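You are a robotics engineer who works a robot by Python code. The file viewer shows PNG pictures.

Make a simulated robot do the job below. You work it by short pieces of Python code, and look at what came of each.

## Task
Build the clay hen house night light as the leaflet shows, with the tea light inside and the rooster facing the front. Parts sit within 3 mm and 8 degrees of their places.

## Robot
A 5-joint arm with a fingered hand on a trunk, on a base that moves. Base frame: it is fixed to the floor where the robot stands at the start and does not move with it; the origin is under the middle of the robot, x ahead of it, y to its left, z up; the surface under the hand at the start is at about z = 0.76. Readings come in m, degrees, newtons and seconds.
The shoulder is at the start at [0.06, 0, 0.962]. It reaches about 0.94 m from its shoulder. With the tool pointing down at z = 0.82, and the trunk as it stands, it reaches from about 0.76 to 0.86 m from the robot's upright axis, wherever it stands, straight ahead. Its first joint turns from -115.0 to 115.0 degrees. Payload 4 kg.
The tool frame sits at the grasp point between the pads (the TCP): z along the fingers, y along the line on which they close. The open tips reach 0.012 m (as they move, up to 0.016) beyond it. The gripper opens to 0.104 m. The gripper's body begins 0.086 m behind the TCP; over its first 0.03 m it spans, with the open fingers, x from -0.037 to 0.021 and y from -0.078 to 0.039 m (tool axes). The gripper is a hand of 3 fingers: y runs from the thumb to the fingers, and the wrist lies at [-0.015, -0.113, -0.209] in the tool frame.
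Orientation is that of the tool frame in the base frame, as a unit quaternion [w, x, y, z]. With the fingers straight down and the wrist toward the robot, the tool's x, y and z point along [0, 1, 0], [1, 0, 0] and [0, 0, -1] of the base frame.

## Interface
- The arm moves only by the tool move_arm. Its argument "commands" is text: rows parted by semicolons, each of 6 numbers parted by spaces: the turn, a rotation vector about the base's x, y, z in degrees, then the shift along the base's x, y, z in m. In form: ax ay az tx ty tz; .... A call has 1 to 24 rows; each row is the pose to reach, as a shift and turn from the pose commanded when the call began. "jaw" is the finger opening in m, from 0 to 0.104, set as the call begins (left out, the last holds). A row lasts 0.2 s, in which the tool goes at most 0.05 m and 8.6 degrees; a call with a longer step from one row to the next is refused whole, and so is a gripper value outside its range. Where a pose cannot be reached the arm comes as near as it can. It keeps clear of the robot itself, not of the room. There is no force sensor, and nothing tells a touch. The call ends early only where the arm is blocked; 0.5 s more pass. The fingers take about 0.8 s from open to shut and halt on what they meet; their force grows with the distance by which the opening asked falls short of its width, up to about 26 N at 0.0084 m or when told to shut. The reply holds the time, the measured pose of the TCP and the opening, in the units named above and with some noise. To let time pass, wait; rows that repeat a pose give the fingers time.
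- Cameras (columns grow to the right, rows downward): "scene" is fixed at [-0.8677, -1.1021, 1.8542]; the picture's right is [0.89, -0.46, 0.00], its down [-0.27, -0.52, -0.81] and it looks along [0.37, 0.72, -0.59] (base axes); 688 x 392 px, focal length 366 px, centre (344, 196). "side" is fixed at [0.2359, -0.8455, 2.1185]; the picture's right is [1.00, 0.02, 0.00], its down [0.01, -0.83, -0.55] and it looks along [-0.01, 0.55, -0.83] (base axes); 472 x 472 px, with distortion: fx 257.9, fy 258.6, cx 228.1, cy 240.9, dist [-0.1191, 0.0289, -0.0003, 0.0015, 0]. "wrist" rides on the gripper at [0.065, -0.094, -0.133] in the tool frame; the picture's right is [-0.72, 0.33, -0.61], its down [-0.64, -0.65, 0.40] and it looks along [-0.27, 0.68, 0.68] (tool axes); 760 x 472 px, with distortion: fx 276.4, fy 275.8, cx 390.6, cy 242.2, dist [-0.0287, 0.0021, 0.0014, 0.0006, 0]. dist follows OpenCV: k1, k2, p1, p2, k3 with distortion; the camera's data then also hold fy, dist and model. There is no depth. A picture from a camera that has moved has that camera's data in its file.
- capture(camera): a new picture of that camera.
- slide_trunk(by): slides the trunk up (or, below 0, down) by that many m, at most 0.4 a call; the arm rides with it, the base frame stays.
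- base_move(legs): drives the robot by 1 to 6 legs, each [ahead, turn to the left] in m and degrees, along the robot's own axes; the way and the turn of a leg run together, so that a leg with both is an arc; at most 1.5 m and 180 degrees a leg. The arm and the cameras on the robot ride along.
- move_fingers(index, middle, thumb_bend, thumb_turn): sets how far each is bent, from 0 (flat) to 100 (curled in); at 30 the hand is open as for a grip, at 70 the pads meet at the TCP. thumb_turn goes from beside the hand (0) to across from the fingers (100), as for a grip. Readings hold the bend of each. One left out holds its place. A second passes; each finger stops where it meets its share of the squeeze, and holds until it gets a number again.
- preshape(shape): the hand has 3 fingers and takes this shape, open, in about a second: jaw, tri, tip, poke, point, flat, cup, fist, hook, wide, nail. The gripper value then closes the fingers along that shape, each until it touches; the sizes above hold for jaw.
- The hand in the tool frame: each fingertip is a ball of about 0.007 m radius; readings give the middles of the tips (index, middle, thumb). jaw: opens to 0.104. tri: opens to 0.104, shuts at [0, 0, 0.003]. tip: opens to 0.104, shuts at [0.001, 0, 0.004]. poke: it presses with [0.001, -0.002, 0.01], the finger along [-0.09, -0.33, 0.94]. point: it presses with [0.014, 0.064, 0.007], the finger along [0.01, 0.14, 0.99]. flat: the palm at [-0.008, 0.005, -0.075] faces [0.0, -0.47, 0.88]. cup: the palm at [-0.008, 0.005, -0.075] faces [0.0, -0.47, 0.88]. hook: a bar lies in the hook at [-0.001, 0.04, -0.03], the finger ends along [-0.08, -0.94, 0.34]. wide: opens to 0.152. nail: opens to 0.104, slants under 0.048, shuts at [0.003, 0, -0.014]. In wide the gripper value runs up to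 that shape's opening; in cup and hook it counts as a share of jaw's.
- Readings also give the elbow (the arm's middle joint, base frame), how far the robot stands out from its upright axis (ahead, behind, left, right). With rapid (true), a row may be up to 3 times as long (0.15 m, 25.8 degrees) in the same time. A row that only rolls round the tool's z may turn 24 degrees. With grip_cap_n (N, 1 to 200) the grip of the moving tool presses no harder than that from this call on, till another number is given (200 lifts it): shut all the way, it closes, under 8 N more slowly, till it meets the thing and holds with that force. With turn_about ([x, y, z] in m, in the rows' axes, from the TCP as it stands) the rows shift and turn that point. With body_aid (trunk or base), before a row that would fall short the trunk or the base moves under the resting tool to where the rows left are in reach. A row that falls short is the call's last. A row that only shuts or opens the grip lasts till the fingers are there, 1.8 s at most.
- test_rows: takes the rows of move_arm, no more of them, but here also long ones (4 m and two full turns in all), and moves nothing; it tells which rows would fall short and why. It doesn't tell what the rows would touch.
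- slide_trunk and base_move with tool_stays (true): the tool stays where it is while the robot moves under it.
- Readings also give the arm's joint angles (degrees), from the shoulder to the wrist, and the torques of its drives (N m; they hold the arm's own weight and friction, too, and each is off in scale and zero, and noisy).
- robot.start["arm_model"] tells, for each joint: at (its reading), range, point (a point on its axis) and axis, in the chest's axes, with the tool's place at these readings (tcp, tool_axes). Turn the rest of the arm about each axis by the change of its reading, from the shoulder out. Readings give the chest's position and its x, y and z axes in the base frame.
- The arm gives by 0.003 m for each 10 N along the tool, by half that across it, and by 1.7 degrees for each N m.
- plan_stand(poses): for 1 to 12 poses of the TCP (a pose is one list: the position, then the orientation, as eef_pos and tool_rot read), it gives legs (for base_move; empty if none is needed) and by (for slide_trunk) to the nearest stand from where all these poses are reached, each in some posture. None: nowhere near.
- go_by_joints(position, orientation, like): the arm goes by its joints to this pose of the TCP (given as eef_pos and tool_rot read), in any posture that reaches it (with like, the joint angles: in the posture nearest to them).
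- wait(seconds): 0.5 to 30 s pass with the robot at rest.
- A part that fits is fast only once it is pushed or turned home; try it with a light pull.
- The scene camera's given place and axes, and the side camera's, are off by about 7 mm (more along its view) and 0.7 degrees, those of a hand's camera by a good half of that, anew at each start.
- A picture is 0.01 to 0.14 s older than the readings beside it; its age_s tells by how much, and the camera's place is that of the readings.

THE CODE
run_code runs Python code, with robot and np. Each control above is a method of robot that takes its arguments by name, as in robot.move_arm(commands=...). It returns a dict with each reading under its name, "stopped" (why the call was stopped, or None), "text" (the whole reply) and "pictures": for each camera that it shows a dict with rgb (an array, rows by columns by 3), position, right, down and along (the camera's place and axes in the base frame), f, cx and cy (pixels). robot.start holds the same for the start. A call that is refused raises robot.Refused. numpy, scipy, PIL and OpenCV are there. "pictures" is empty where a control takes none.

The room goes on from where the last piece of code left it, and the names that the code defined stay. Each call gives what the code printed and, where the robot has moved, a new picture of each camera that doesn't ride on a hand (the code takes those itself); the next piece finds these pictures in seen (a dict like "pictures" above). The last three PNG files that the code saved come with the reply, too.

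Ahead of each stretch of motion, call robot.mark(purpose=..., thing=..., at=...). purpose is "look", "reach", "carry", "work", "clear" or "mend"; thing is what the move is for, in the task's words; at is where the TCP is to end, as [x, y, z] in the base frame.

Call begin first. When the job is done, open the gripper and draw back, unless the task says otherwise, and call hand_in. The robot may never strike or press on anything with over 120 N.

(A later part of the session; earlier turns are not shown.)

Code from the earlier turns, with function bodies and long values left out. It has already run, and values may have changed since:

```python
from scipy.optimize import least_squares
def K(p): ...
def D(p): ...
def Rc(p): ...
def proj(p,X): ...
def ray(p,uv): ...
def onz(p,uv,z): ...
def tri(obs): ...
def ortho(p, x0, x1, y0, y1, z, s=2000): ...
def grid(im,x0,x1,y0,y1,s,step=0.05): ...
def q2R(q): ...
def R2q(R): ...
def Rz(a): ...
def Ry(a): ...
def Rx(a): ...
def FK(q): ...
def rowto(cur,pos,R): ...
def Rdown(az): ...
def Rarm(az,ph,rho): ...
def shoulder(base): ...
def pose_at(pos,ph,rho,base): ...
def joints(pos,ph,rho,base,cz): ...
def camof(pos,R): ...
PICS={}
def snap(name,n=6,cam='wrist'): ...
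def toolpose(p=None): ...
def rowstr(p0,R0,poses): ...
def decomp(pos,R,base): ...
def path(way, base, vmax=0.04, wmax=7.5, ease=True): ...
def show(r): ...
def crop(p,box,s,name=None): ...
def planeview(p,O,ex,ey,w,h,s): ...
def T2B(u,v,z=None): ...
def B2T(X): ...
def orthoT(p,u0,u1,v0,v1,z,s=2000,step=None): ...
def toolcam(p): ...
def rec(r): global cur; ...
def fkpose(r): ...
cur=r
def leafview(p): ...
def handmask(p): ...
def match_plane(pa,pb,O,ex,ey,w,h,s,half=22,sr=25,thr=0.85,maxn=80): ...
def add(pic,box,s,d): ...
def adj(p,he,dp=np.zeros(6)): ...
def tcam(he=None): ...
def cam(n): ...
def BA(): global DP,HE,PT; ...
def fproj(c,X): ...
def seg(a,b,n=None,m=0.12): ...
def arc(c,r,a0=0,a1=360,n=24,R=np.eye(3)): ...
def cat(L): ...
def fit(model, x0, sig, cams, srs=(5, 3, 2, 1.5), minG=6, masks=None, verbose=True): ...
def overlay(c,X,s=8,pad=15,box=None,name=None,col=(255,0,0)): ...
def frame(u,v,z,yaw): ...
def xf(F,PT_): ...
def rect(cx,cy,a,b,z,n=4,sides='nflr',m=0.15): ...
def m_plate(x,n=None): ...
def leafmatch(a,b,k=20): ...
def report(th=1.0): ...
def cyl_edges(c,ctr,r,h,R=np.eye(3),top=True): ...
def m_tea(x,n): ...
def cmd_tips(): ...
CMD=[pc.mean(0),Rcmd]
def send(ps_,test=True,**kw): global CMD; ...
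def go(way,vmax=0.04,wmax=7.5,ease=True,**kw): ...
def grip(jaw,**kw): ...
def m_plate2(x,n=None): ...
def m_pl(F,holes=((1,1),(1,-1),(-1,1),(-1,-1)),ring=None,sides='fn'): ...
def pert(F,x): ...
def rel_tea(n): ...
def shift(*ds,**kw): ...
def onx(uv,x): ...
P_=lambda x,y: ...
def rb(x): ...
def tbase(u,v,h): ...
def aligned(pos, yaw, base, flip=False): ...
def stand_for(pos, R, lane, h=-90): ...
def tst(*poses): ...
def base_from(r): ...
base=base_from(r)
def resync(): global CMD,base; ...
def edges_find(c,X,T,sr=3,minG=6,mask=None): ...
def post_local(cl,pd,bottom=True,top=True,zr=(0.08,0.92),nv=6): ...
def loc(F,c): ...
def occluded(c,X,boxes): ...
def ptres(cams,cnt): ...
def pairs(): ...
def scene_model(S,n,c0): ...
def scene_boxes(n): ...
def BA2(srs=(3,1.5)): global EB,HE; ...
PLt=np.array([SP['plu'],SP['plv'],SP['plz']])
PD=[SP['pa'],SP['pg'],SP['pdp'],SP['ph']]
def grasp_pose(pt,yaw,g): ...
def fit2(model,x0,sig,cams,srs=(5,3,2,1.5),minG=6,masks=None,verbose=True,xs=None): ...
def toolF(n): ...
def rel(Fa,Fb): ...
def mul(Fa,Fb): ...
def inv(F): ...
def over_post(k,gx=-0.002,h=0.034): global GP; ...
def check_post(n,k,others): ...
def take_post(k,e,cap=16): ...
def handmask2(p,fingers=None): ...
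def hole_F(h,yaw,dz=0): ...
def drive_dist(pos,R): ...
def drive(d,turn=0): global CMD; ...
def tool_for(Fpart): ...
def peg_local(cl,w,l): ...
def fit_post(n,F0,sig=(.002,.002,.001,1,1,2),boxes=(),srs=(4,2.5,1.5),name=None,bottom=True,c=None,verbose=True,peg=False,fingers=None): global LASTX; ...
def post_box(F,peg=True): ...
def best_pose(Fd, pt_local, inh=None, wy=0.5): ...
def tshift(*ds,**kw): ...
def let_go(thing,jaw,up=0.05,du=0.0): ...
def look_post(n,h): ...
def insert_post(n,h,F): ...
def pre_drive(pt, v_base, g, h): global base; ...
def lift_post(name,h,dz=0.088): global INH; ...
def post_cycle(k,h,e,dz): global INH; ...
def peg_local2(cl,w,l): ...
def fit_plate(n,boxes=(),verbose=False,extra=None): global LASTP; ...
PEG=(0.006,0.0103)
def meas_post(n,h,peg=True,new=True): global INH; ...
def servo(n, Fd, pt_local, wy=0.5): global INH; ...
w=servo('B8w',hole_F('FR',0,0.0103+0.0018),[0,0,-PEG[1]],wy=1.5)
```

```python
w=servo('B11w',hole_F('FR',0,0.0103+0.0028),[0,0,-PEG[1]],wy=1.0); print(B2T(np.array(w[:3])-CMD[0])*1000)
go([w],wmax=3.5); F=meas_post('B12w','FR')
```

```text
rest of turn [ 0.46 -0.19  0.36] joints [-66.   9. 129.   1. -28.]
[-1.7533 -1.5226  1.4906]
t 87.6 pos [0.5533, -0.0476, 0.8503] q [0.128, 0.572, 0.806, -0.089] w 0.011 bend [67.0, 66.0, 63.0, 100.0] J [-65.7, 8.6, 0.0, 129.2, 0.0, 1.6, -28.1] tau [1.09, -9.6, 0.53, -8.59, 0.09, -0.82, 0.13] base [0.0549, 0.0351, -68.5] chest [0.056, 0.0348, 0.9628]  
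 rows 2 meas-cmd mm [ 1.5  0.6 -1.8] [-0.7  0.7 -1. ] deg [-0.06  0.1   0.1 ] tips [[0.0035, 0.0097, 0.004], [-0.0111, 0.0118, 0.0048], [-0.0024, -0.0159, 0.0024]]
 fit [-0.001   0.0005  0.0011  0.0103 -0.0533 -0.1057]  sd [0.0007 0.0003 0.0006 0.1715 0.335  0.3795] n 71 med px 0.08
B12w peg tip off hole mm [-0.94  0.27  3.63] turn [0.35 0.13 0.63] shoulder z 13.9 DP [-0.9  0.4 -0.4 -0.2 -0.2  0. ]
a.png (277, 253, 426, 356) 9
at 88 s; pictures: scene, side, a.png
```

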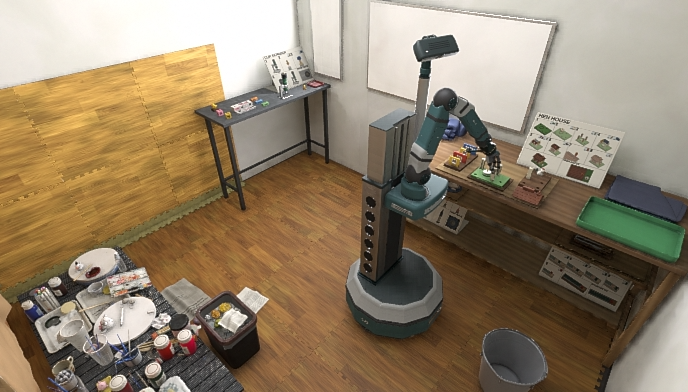

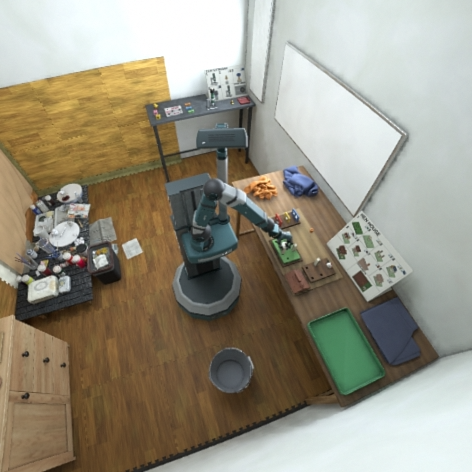

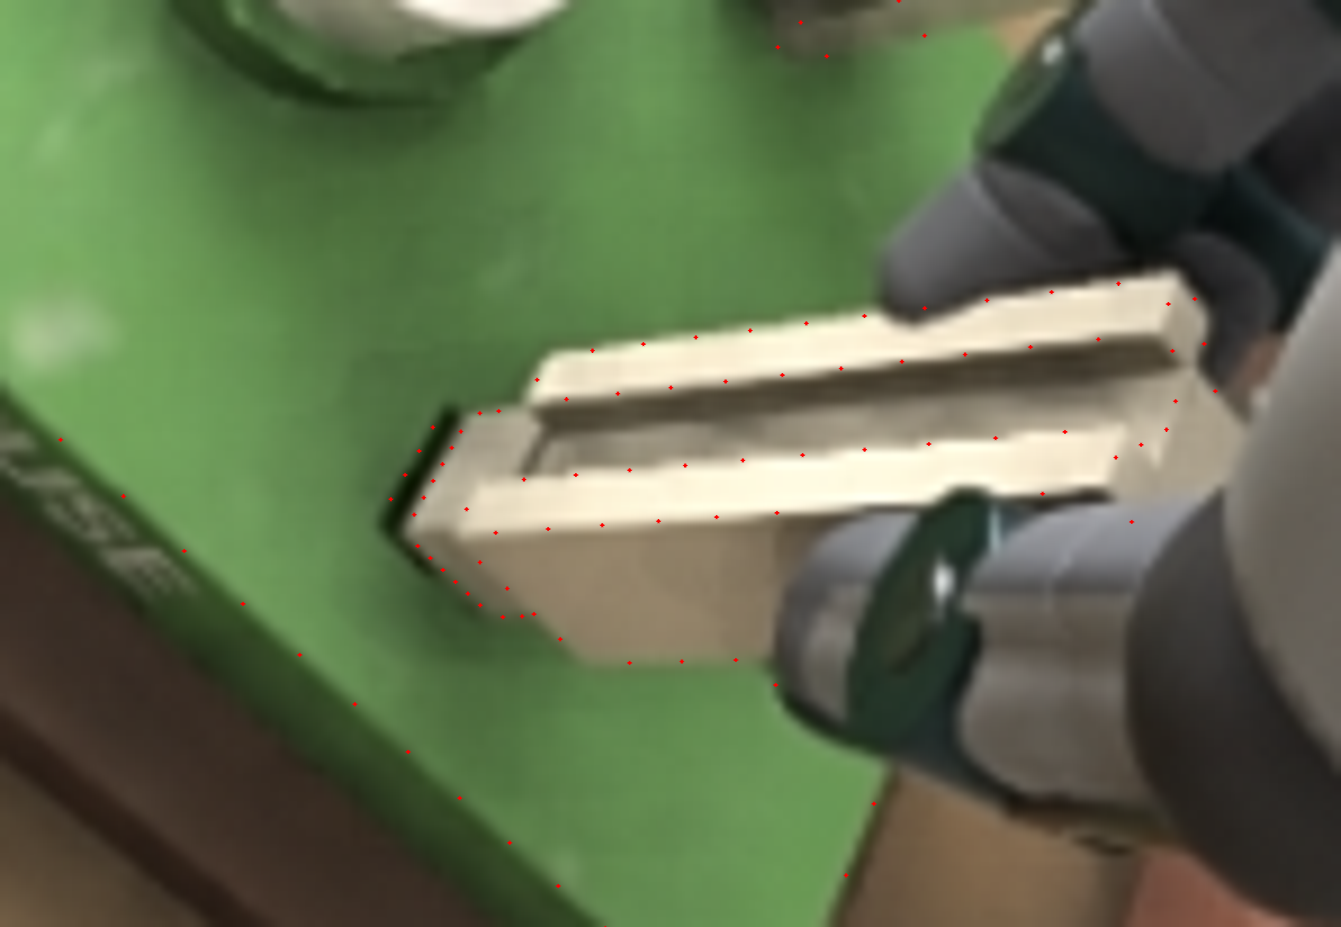

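```python
tshift([1.15,-0.45,-0.6],[1.15,-0.45,-2.4]); F=meas_post('B13w','FR')
```

```text
t 88.4 pos [0.5549, -0.0478, 0.847] q [0.127, 0.571, 0.806, -0.089] w 0.0106 bend [68.0, 66.0, 63.0, 100.0] J [-65.8, 9.0, 0.0, 129.1, 0.0, 1.4, -28.1] tau [0.52, -10.38, -0.64, -8.99, -0.03, -0.98, 0.24] base [0.0549, 0.0351, -68.5] chest [0.0561, 0.0348, 0.9628]  
 rows 2 meas-cmd mm [3.  1.8 0.1] [-0.3  0.5 -1.9] deg [-0.02  0.12  0.16] tips [[0.0076, 0.0096, 0.0048], [-0.0111, 0.0118, 0.0048], [-0.0024, -0.017, 0.0031]]
 fit [-0.0007  0.0009 -0.      0.3773  1.3721  3.6339]  sd [0.0006 0.0003 0.0006 0.1866 0.3313 0.3906] n 72 med px 0.11
B13w peg tip off hole mm [-0.9   1.32  0.75] turn [1.24 1.33 4.27] shoulder z 11.0 DP [-2.6 -0.6 -1.9 -0.2 -0.2 -0. ]
a.png (275, 253, 426, 355) 9
at 88 s; pictures: scene, side, a.png
```

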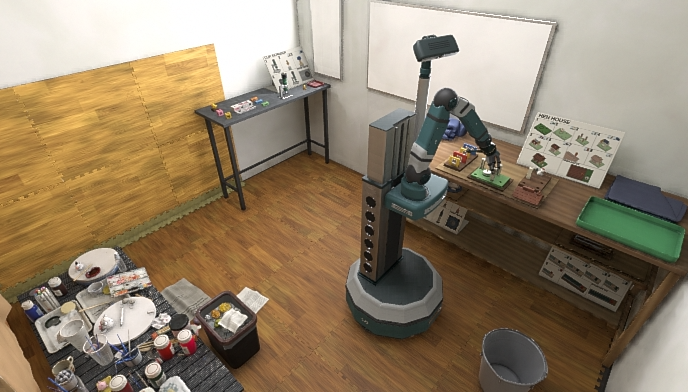

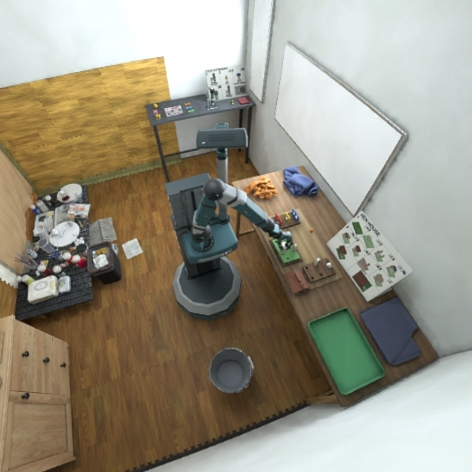

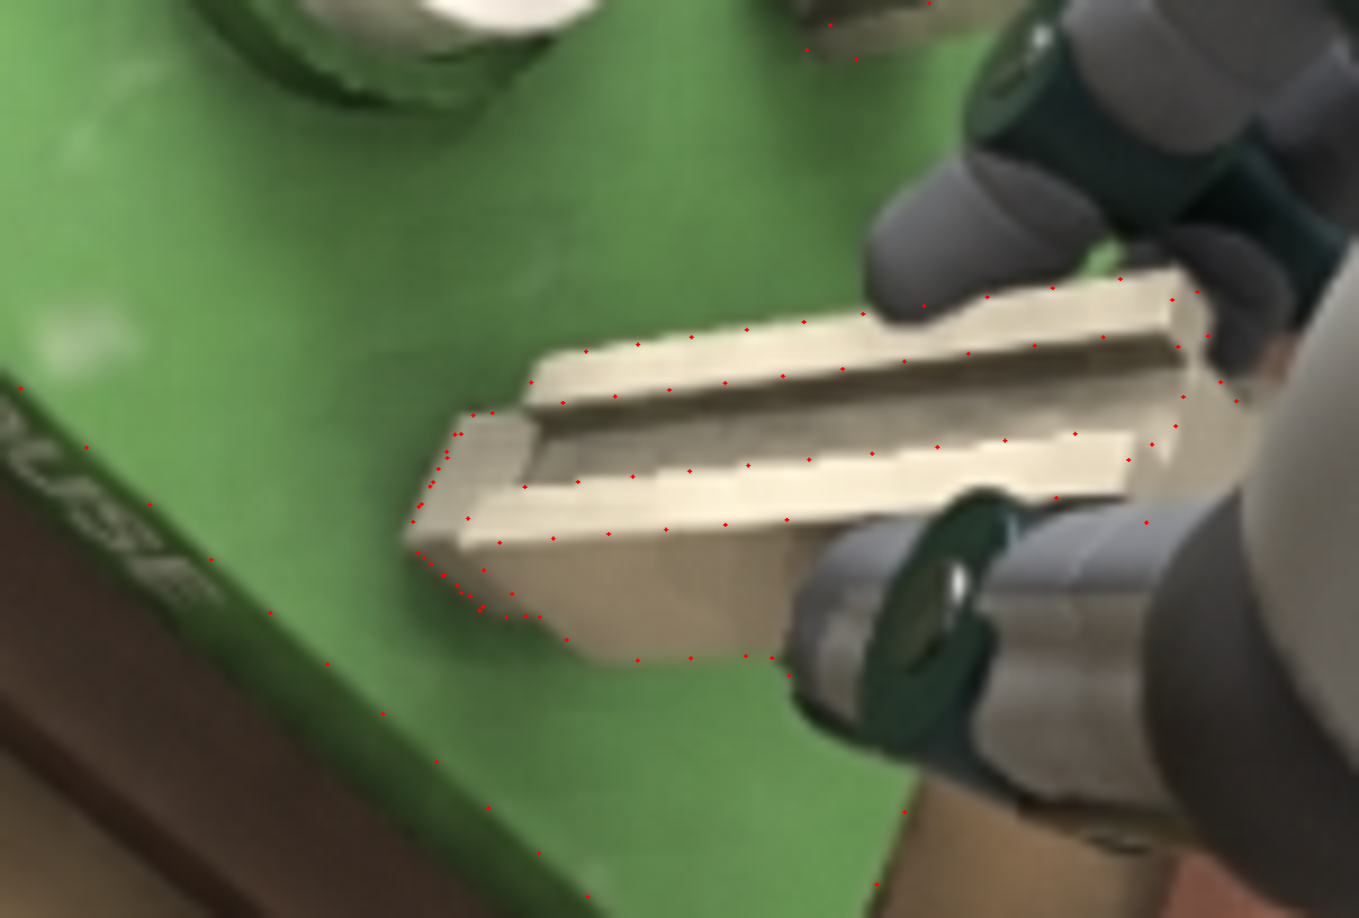

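```python
tshift([0.9,-1.0,2],[0.9,-1.0,2],jaw=0.007,grip_cap_n=200); F=meas_post('B14w','FR')
```

```text
t 89.3 pos [0.5557, -0.0473, 0.8494] q [0.127, 0.571, 0.806, -0.089] w 0.0088 bend [69.0, 67.0, 65.0, 100.0] J [-65.7, 9.0, 0.0, 128.8, 0.0, 1.7, -28.1] tau [0.75, -10.09, -0.51, -8.51, -0.04, -0.94, 0.21] base [0.0549, 0.0351, -68.5] chest [0.056, 0.0348, 0.9628]  
 rows 2 meas-cmd mm [ 1.4  0.4 -1.4] [-0.7  1.6 -1.5] deg [-0.09  0.06  0.16] tips [[0.0062, 0.0075, 0.0035], [-0.0109, 0.0115, 0.004], [-0.0026, -0.014, 0.0036]]
 fit [-0.0022  0.0004  0.0012  1.3039  1.3213 -2.3096]  sd [0.001  0.0006 0.001  0.3247 0.4691 0.7796] n 43 med px 0.31
B14w peg tip off hole mm [-1.97  2.69  2.75] turn [2.93 2.02 1.93] shoulder z 13.0 DP [-1.   1.3 -0.9 -0.1 -0.1  0. ]
a.png (272, 254, 426, 357) 9
at 89 s; pictures: scene, side, a.png
```

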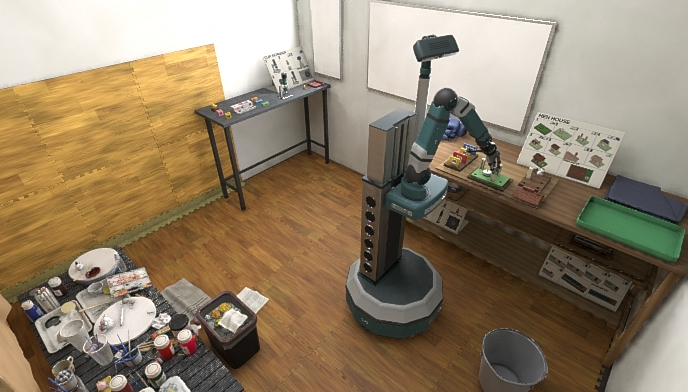

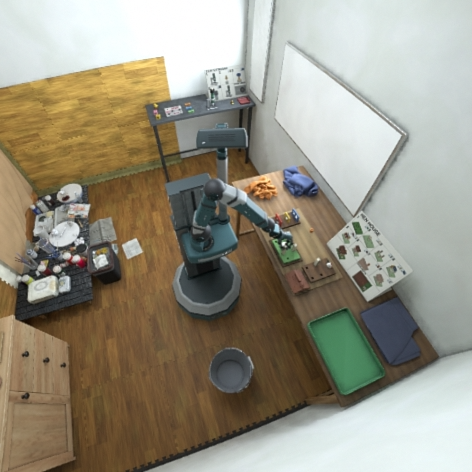

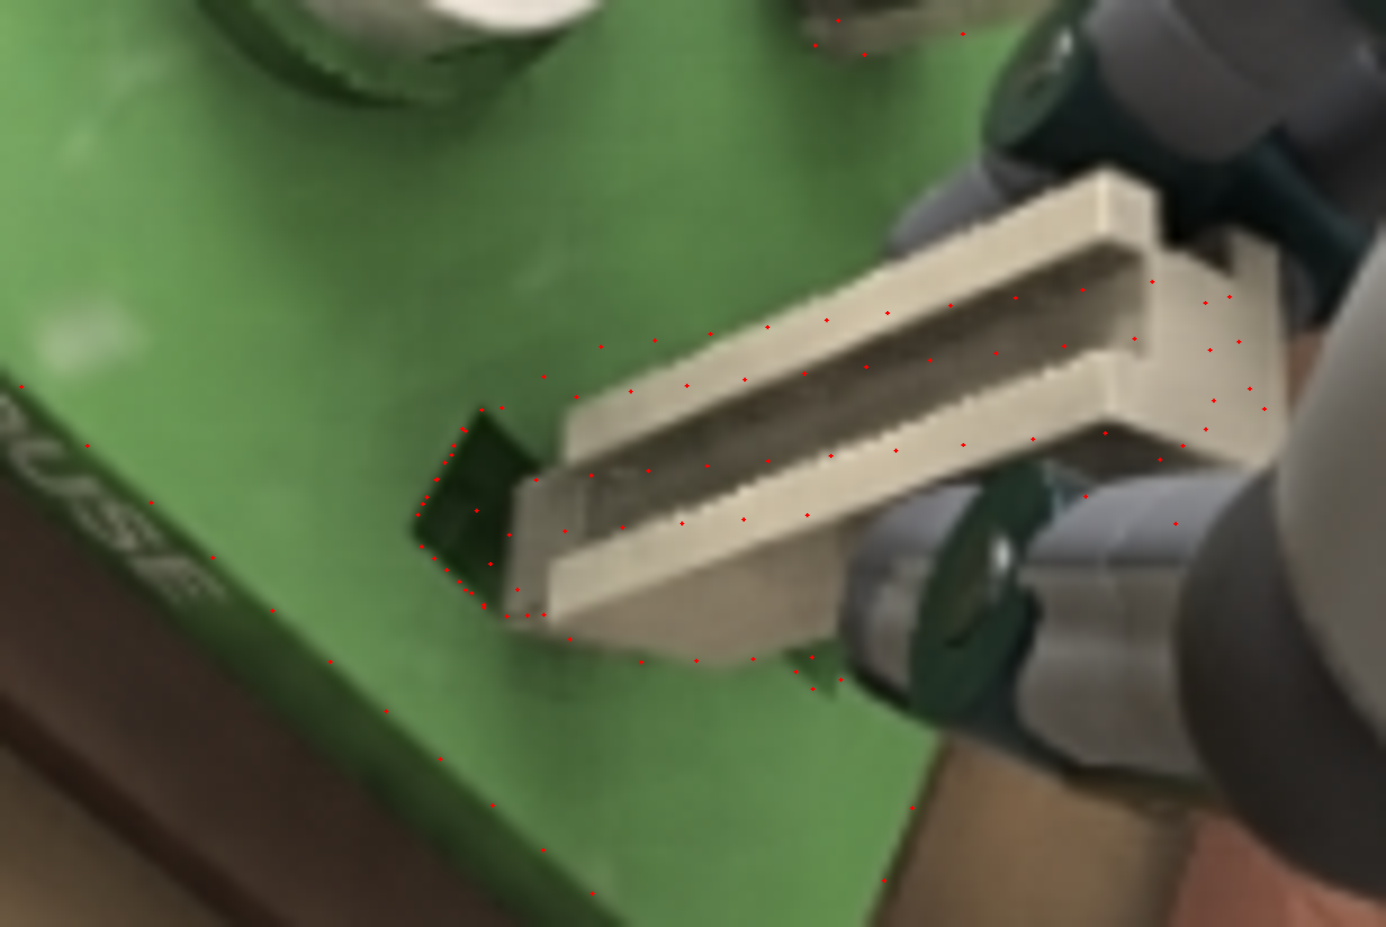

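```python
def pnp(n,F0,X,uv):
    c=cam(n); X=np.array(X,float); uv=np.array(uv,float)
    s=least_squares(lambda x:(fproj(c,xf(pert(F0,np.r_[x[:3]/1000,x[3:]]),(X,X))[0])-uv).ravel(),np.zeros(6),loss='soft_l1')
    print('pnp res',s.fun.round(1)); return pert(F0,np.r_[s.x[:3]/1000,s.x[3:]])
a,g,dd,H=PD; w_,l_=PEG
X=[(a,a,H),(g,a,H),(-g,a,H),(-a,a,H),(a,-a,H),(a,a,0),(-a,a,0),(-a,-a,0),(-w_,w_,-l_),(w_,w_,-l_)]
uv=[(272+x/9-.5,254+y/9-.5) for x,y in [(1108,168),(1100,242),(1108,350),(1108,422),(1275,243),(568,408),(550,622),(715,665),(505,620),(517,485)]]
F=pnp('B14w',hole_F('FR',15,0.012),X,uv); INH=rel(toolF('B14w'),F)
F=meas_post('B14w','FR',new=False)
print('tips in post frame mm',[(rel(F,(toolF('B14w')[0]+toolF('B14w')[1]@np.array(f),np.eye(3)))[0]*1000).round(1) for f in cur['fingertips']])
r=robot.capture(camera='wrist')['pictures']['wrist']; print(np.abs(r['rgb'].astype(float)-PICS['B14w']['f32'])[250:360,300:430].mean())
```

```text
pnp res [-0.5  0.4  0.5 -0.4 -0.  -0.2  0.2 -0.1 -0.2  0.4 -0.2  0.1 -0.5  0.1  0.8 -0.1 -0.1  0.2  0.2 -0.5]
 fit [ 0.0003 -0.0002 -0.0002 -0.1705  0.0831 -1.2425]  sd [0.0005 0.0002 0.0004 0.1113 0.2577 0.3655] n 78 med px 0.1
B14w peg tip off hole mm [-0.37 -7.48  3.38] turn [-10.34   7.    20.84] shoulder z 13.4 DP [-1.   1.3 -0.9 -0.1 -0.1  0. ]
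a.png (282, 243, 428, 356) 9
tips in post frame mm [array([ 9.2,  3.4, 43.3]), array([  6.3, -13.8,  45.1]), array([-14. ,   3.4,  42.3])]
0.9980963864978099
at 89 s; pictures: a.png
```

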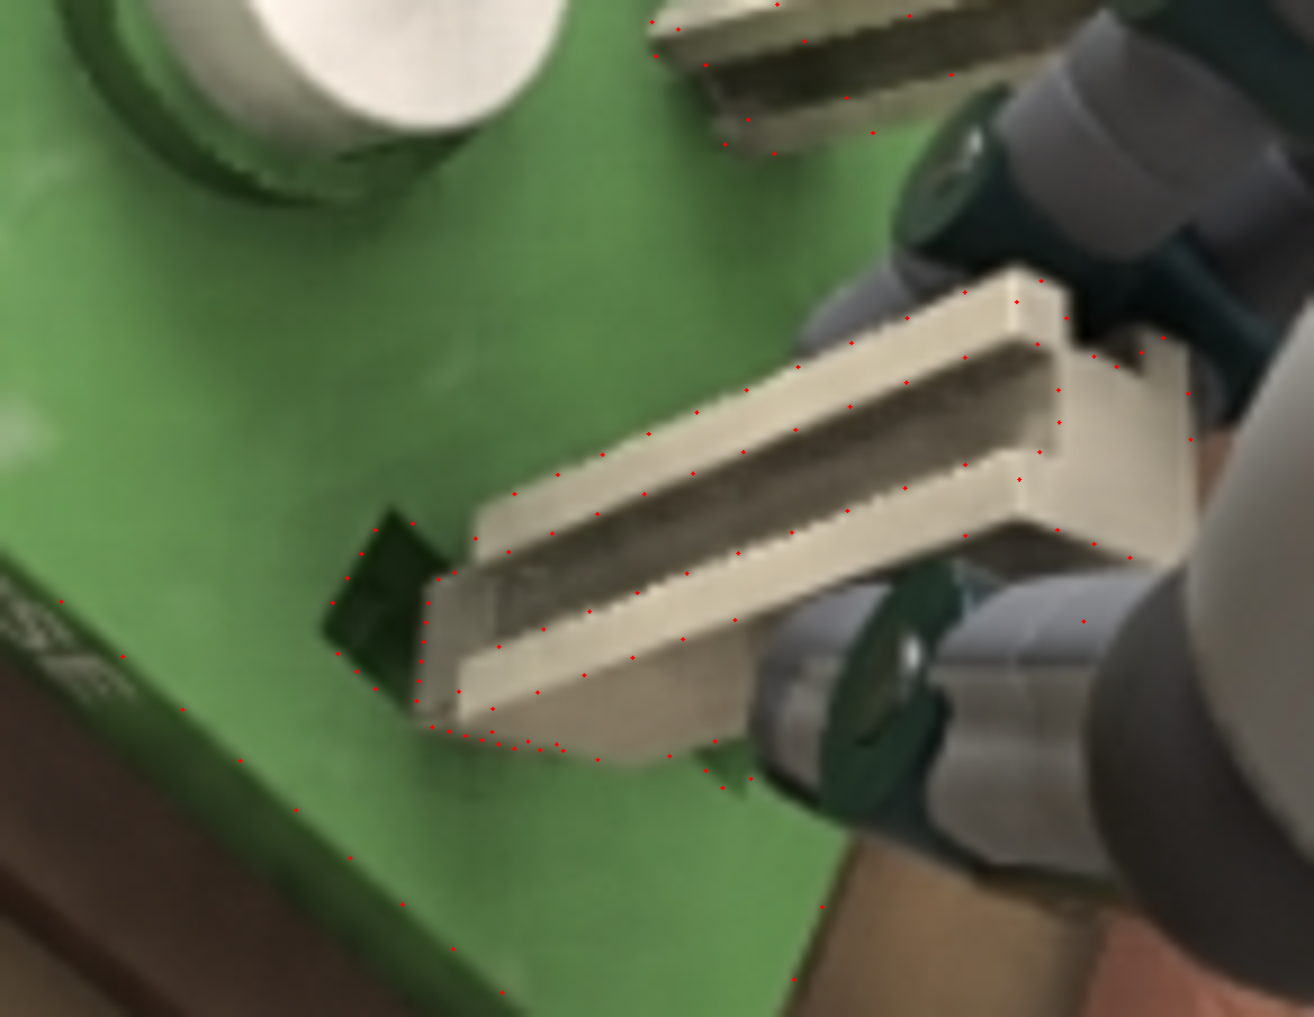

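```python
Ft=tool_for(hole_F('FR',0)); print('drive needed',drive_dist(*Ft),'tool z',B2T(Ft[1][:,2]))
tshift([0,0,6],[0,0,16],[0,0,24]); F=meas_post('B15w','FR')
print('tips in post frame mm',[(rel(F,(toolF('B15w')[0]+toolF('B15w')[1]@np.array(f),np.eye(3)))[0]*1000).round(1) for f in cur['fingertips']])
Ft=tool_for(hole_F('FR',0)); print('drive needed',drive_dist(*Ft))
```

```text
drive needed -0.05100044164560302 tool z [ 0.037  -0.1401 -0.9895]
t 90.4 pos [0.5558, -0.0475, 0.8752] q [0.128, 0.571, 0.806, -0.09] w 0.01 bend [69.0, 67.0, 64.0, 100.0] J [-65.7, 6.1, 0.0, 127.4, 0.0, 5.9, -28.2] tau [0.18, -10.28, -0.67, -9.09, 0.01, -0.85, 0.23] base [0.0549, 0.0351, -68.5] chest [0.0561, 0.0348, 0.9628]  
 rows 3 meas-cmd mm [ 2.   1.1 -1.1] [-0.6  1.4  0.3] deg [-0.07  0.14  0.13] tips [[0.0071, 0.0083, 0.0044], [-0.0109, 0.0115, 0.004], [-0.0028, -0.0139, 0.0016]]
 fit [-0.0006  0.0005  0.001  -1.2128  1.0941  1.8297]  sd [0.0005 0.0002 0.0004 0.1171 0.2571 0.3342] n 76 med px 0.09
B15w peg tip off hole mm [-1.55 -8.86 27.76] turn [-10.96   8.38  22.73] shoulder z 37.8 DP [-1.7 -0.3 -1.2 -0.1 -0.3  0. ]
a.png (283, 242, 428, 357) 9
tips in post frame mm [array([10.3,  3.4, 42.4]), array([  5.7, -14.1,  44.9]), array([-14.1,   3.8,  43.8])]
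drive needed -0.05814524269070919
at 90 s; pictures: scene, side, a.png
```

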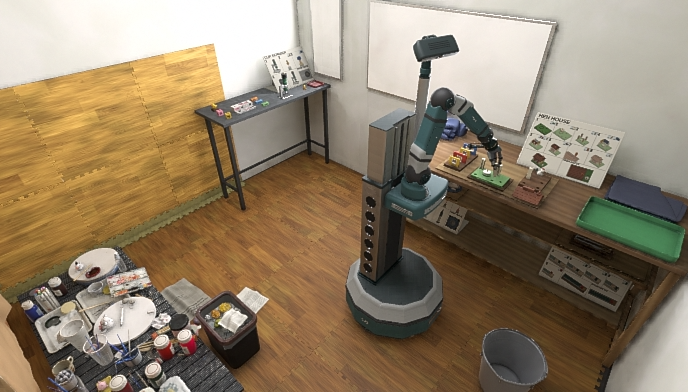

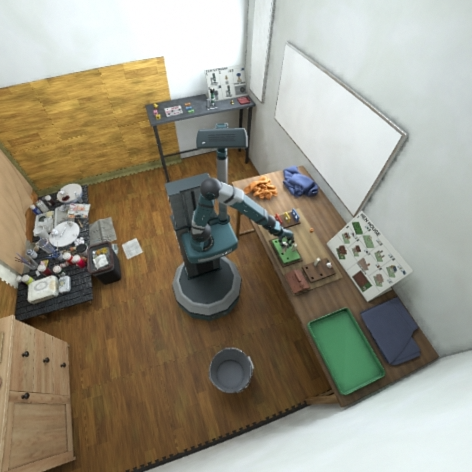

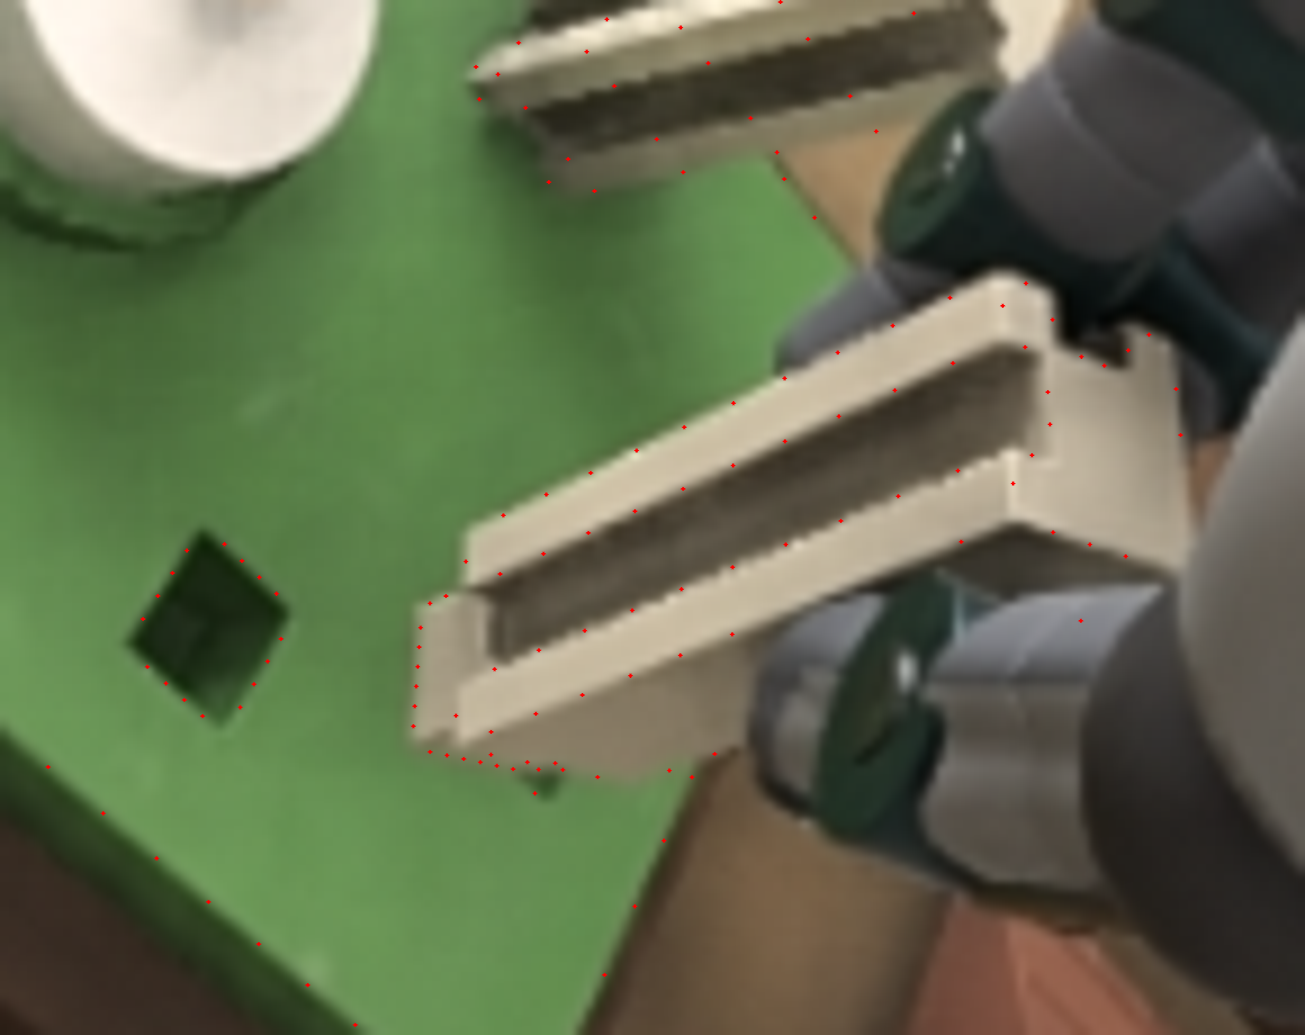

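```python
drive(drive_dist(*Ft)); print('left',drive_dist(*Ft))
F=meas_post('B16w','FR')
w=best_pose(hole_F('FR',0,0.0103+0.005),np.array([0,0,-PEG[1]]),wy=1.0)
az,ph,rho=decomp(*CMD,base); w1=0.25*np.r_[CMD[0],ph,rho]+0.75*np.array(w); w1[2]=CMD[0][2]-0.005
go([w1,w],vmax=0.02,wmax=6); F=meas_post('B17w','FR')
```

```text
t 91.8 pos [0.534, 0.005, 0.8746] q [0.126, 0.572, 0.805, -0.091] w 0.0082 bend [69.0, 67.0, 65.0, 100.0] J [-65.7, 6.1, 0.0, 127.4, 0.0, 5.9, -28.2] tau [0.59, -9.77, -0.5, -8.99, 0.07, -0.88, 0.17] base [0.0325, 0.0891, -68.7] chest [0.0344, 0.0889, 0.9618]  
base [0.0627 0.0718] -88.63 cmd [ 0.5044 -0.1784  0.8746] off plane [ 0.07 -0.    0.01]
left 0.000835662369203331
 fit [-0.0007 -0.0003  0.0008 -0.6974 -0.972   1.2497]  sd [0.0005 0.0003 0.0004 0.1044 0.2442 0.3298] n 78 med px 0.09
B16w peg tip off hole mm [-2.54 46.89 27.95] turn [-12.19   7.9   23.74] shoulder z 37.9 DP [-1.3 -0.3 -0.6 -0.2 -0.2 -0. ]
a.png (285, 244, 428, 358) 9
 rest of turn [-0.08  0.05 -0.07] joints [-58.  12. 126.   0.  -7.]
t 93.6 pos [0.5544, -0.0505, 0.85] q [0.061, 0.739, 0.671, 0.0] w 0.0077 bend [68.0, 66.0, 65.0, 100.0] J [-57.8, 12.0, 0.0, 125.6, 0.0, 0.0, -6.8] tau [0.62, -11.19, -0.82, -8.77, -0.07, -1.0, 0.1] base [0.0325, 0.089, -68.7] chest [0.0345, 0.0888, 0.9618]  
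 rows 6 meas-cmd mm [ 1.3  0.4 -1.2] [ 0.1  1.2 -1.7] deg [ 0.   -0.24  0.02] tips [[0.0062, 0.0076, 0.0037], [-0.0108, 0.0108, 0.0041], [-0.0035, -0.0151, 0.0034]]
 fit [-0.0002  0.0005  0.0003 -0.4021  1.0267  0.7845]  sd [0.0004 0.0003 0.0004 0.1553 0.1767 0.3267] n 79 med px 0.08
B17w peg tip off hole mm [0.67 0.33 2.14] turn [-0.33  0.91  0.74] shoulder z 12.4 DP [-0.5  0.6 -1.1 -0.1 -0.1  0. ]
a.png (284, 243, 427, 358) 9
at 94 s; pictures: scene, side, a.png
```

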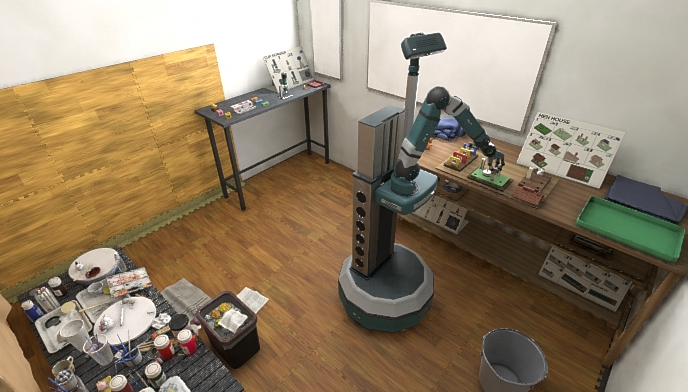

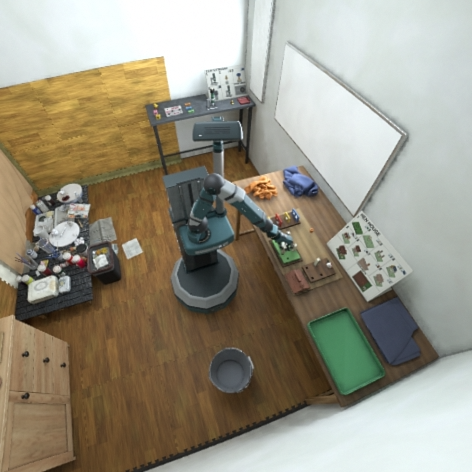

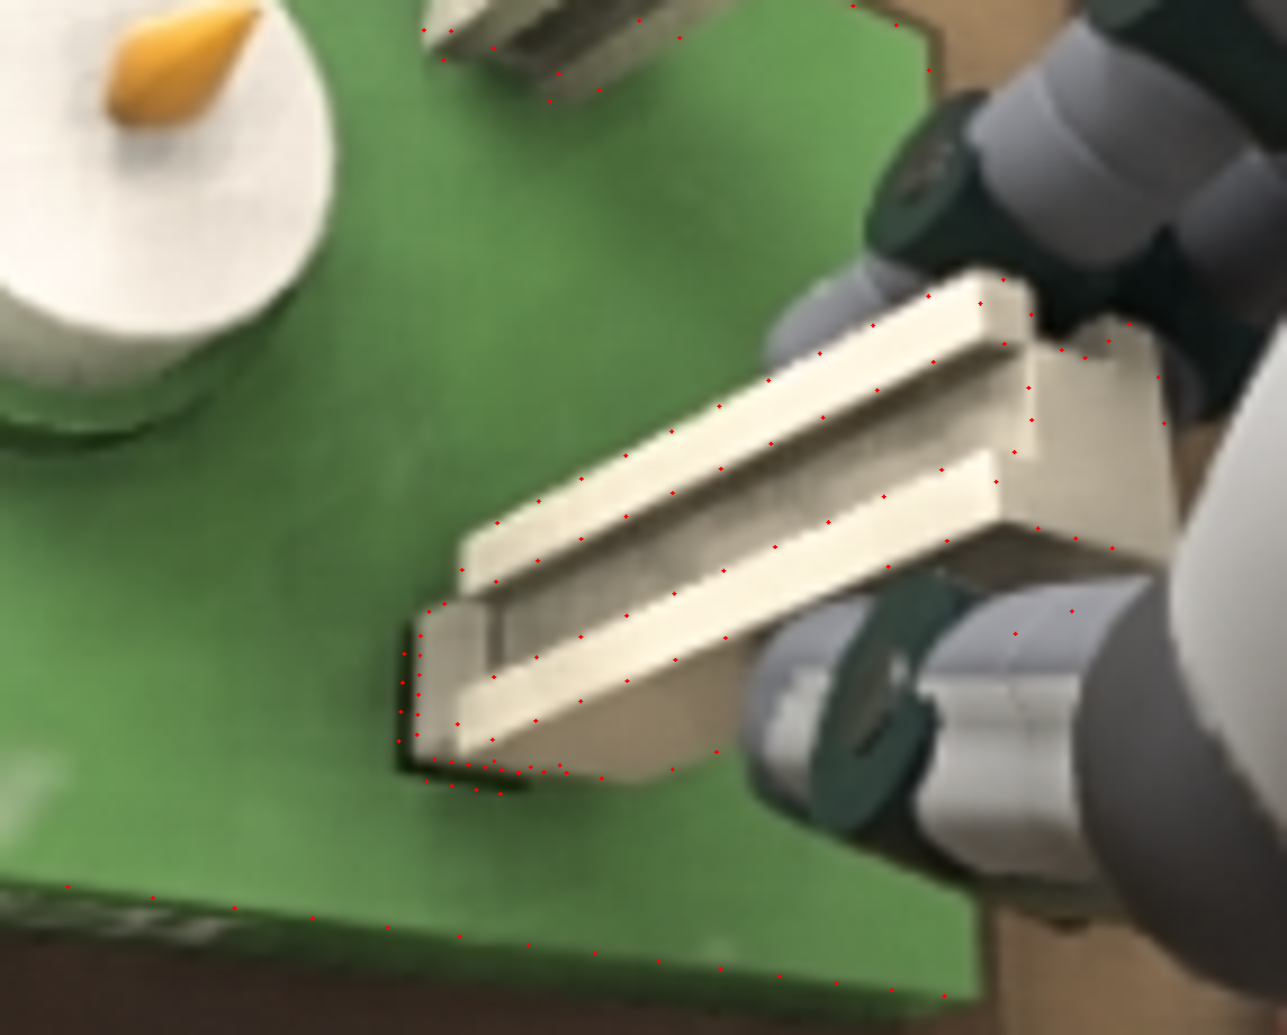

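```python
tshift([-0.55,-0.3,-0.8],[-0.55,-0.3,-3],[-0.55,-0.3,-5.5]); F=meas_post('B18w','FR',peg=False)
```

```text
t 94.5 pos [0.5538, -0.0523, 0.8466] q [0.061, 0.739, 0.671, 0.0] w 0.0077 bend [68.0, 67.0, 65.0, 100.0] J [-57.8, 12.5, 0.0, 125.9, 0.0, -0.9, -6.9] tau [0.14, -10.54, -0.44, -9.11, 0.04, -1.07, 0.22] base [0.0325, 0.089, -68.7] chest [0.0345, 0.0887, 0.9618]  
 rows 3 meas-cmd mm [ 0.6  0.6 -1.4] [-0.1 -0.1  0.4] deg [-0.08 -0.15  0.09] tips [[0.0062, 0.0076, 0.0037], [-0.0108, 0.0108, 0.0041], [-0.0035, -0.0151, 0.0034]]
 fit [-0.0004  0.0004  0.0007 -0.0992 -0.5874 -0.2749]  sd [0.0004 0.0003 0.0004 0.1981 0.2152 0.3395] n 63 med px 0.07
B18w peg tip off hole mm [ 0.26 -0.8  -2.68] turn [-0.73  0.36  0.48] shoulder z 7.6 DP [-0.1 -0.1 -0.1 -0.1 -0.2  0. ]
a.png (289, 243, 427, 358) 9
at 95 s; pictures: scene, side, a.png
```

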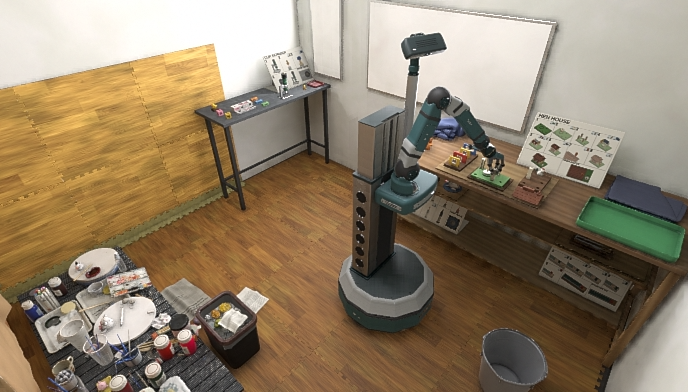

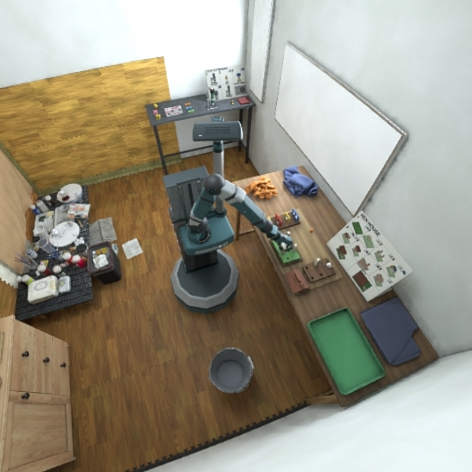

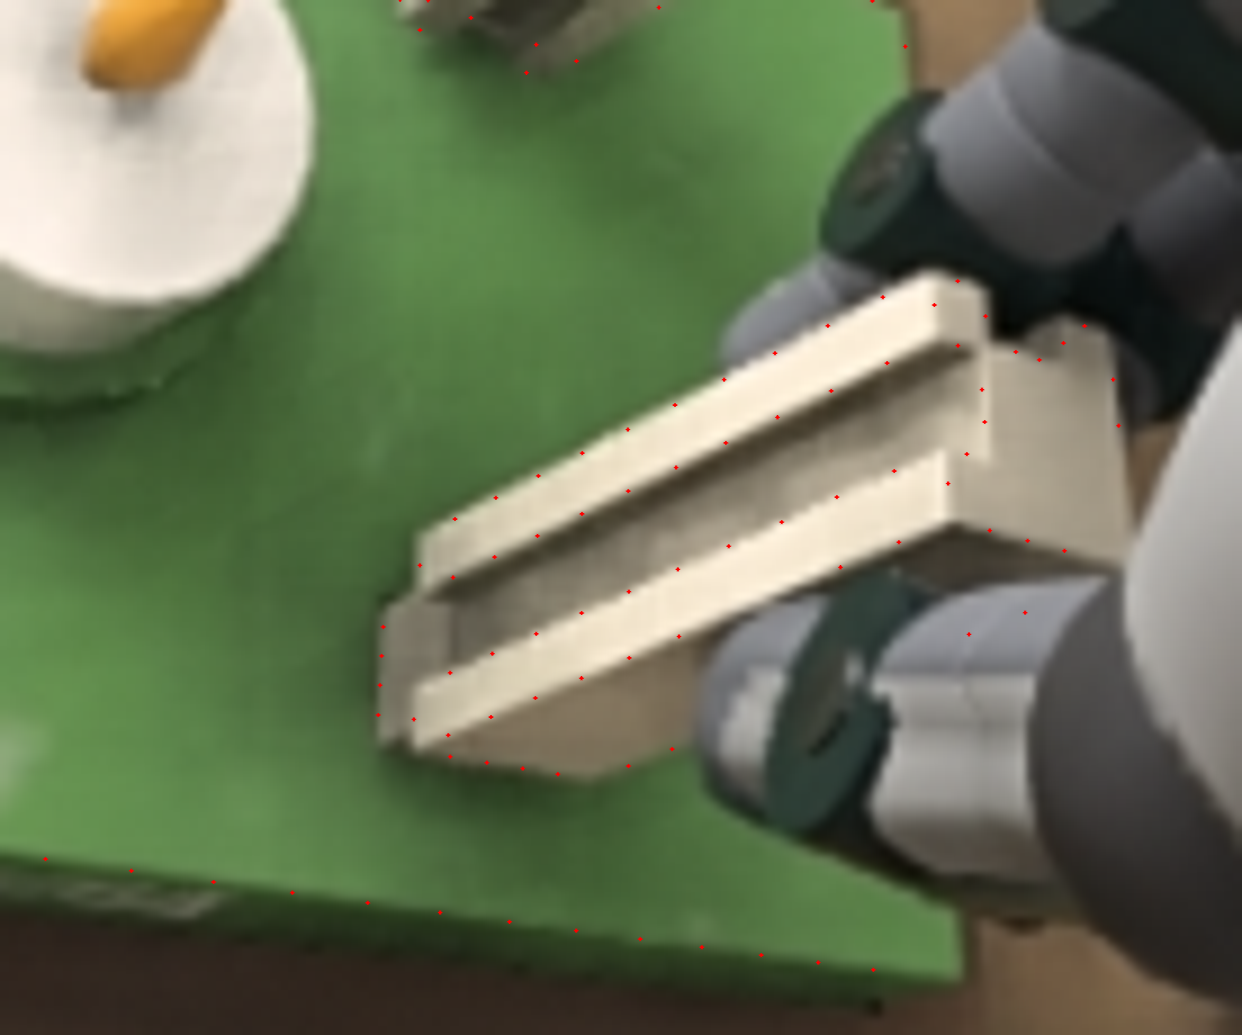

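```python
robot.mark(purpose='work',thing='post',at=list(CMD[0]-[0,0,0.008]))
tshift([-0.1,0.4,-4],[-0.1,0.4,-7.5],[-0.1,0.4,-9.0]); F=meas_post('B19w','FR',peg=False)
assert (F[0][2]-PLt[2])<0.0015
let_go('post',0.04,0.055,0.0); look_post('B20w','FR'); crop(PICS['B20w'],(0,0,760,472),2,'b.png')
```

```text
t 95.4 pos [0.5544, -0.0505, 0.8359] q [0.061, 0.739, 0.671, 0.0] w 0.0077 bend [68.0, 67.0, 65.0, 100.0] J [-57.8, 13.7, 0.0, 126.1, 0.0, -2.3, -6.9] tau [0.57, -11.28, -0.35, -8.76, 0.07, -0.96, 0.19] base [0.0325, 0.089, -68.7] chest [0.0345, 0.0888, 0.9618]  
 rows 3 meas-cmd mm [ 2.4 -0.  -1.2] [ 0.7  1.3 -1.3] deg [-0.11 -0.2   0.07] tips [[0.0062, 0.0076, 0.0037], [-0.0108, 0.0108, 0.0041], [-0.0035, -0.0151, 0.0034]]
 fit [-0.0006  0.0005  0.001  -0.3174  0.4474 -0.0542]  sd [0.0003 0.0003 0.0004 0.1953 0.2117 0.336 ] n 62 med px 0.07
B19w peg tip off hole mm [  0.46  -1.   -11.33] turn [-0.89  0.83  0.42] shoulder z -1.0 DP [-0.9  0.2 -0.1 -0.1 -0.2 -0. ]
a.png (289, 243, 427, 359) 9
t 96.8 pos [0.5544, -0.0504, 0.836] q [0.061, 0.739, 0.671, 0.0] w 0.0412 bend [54.0, 54.0, 54.0, 100.0] J [-57.8, 13.7, 0.0, 126.1, 0.0, -2.3, -6.9] tau [-0.15, -10.84, -0.23, -8.46, 0.01, -0.93, 0.12] base [0.0325, 0.089, -68.7] chest [0.0345, 0.0888, 0.9618]  
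 rows 1 meas-cmd mm [ 2.4  0.1 -1. ] [ 0.7  1.4 -1.2] deg [-0.11 -0.19  0.08] tips [[0.0061, 0.0281, 0.0037], [-0.0115, 0.0271, 0.0029], [-0.0008, -0.0278, 0.0031]]
t 98.0 pos [0.5536, -0.0517, 0.8914] q [0.062, 0.739, 0.671, 0.001] w 0.0412 bend [55.0, 54.0, 54.0, 100.0] J [-57.8, 7.3, 0.0, 123.5, 0.0, 6.7, -6.9] tau [0.47, -10.24, -0.28, -9.86, 0.02, -0.83, 0.11] base [0.0325, 0.089, -68.7] chest [0.0344, 0.0888, 0.9618]  
 rows 4 meas-cmd mm [ 1.2  0.7 -0. ] [-0.1  0.1 -0.8] deg [-0.07 -0.25  0.07] tips [[0.0056, 0.0268, 0.0041], [-0.0115, 0.0271, 0.0029], [-0.0008, -0.0278, 0.0031]]
 fit [ 0.0002 -0.0006  0.0003  0.0841 -0.     -0.2168]  sd [0.0003 0.0003 0.0005 0.2039 0.205  0.3257] n 72 med px 0.06
a.png (268, 269, 391, 371) 10
FR off mm [-0.01 -0.57  0.26] turn [ 0.08 -0.03 -0.22]
at 98 s; pictures: scene, side, a.png, b.png
```

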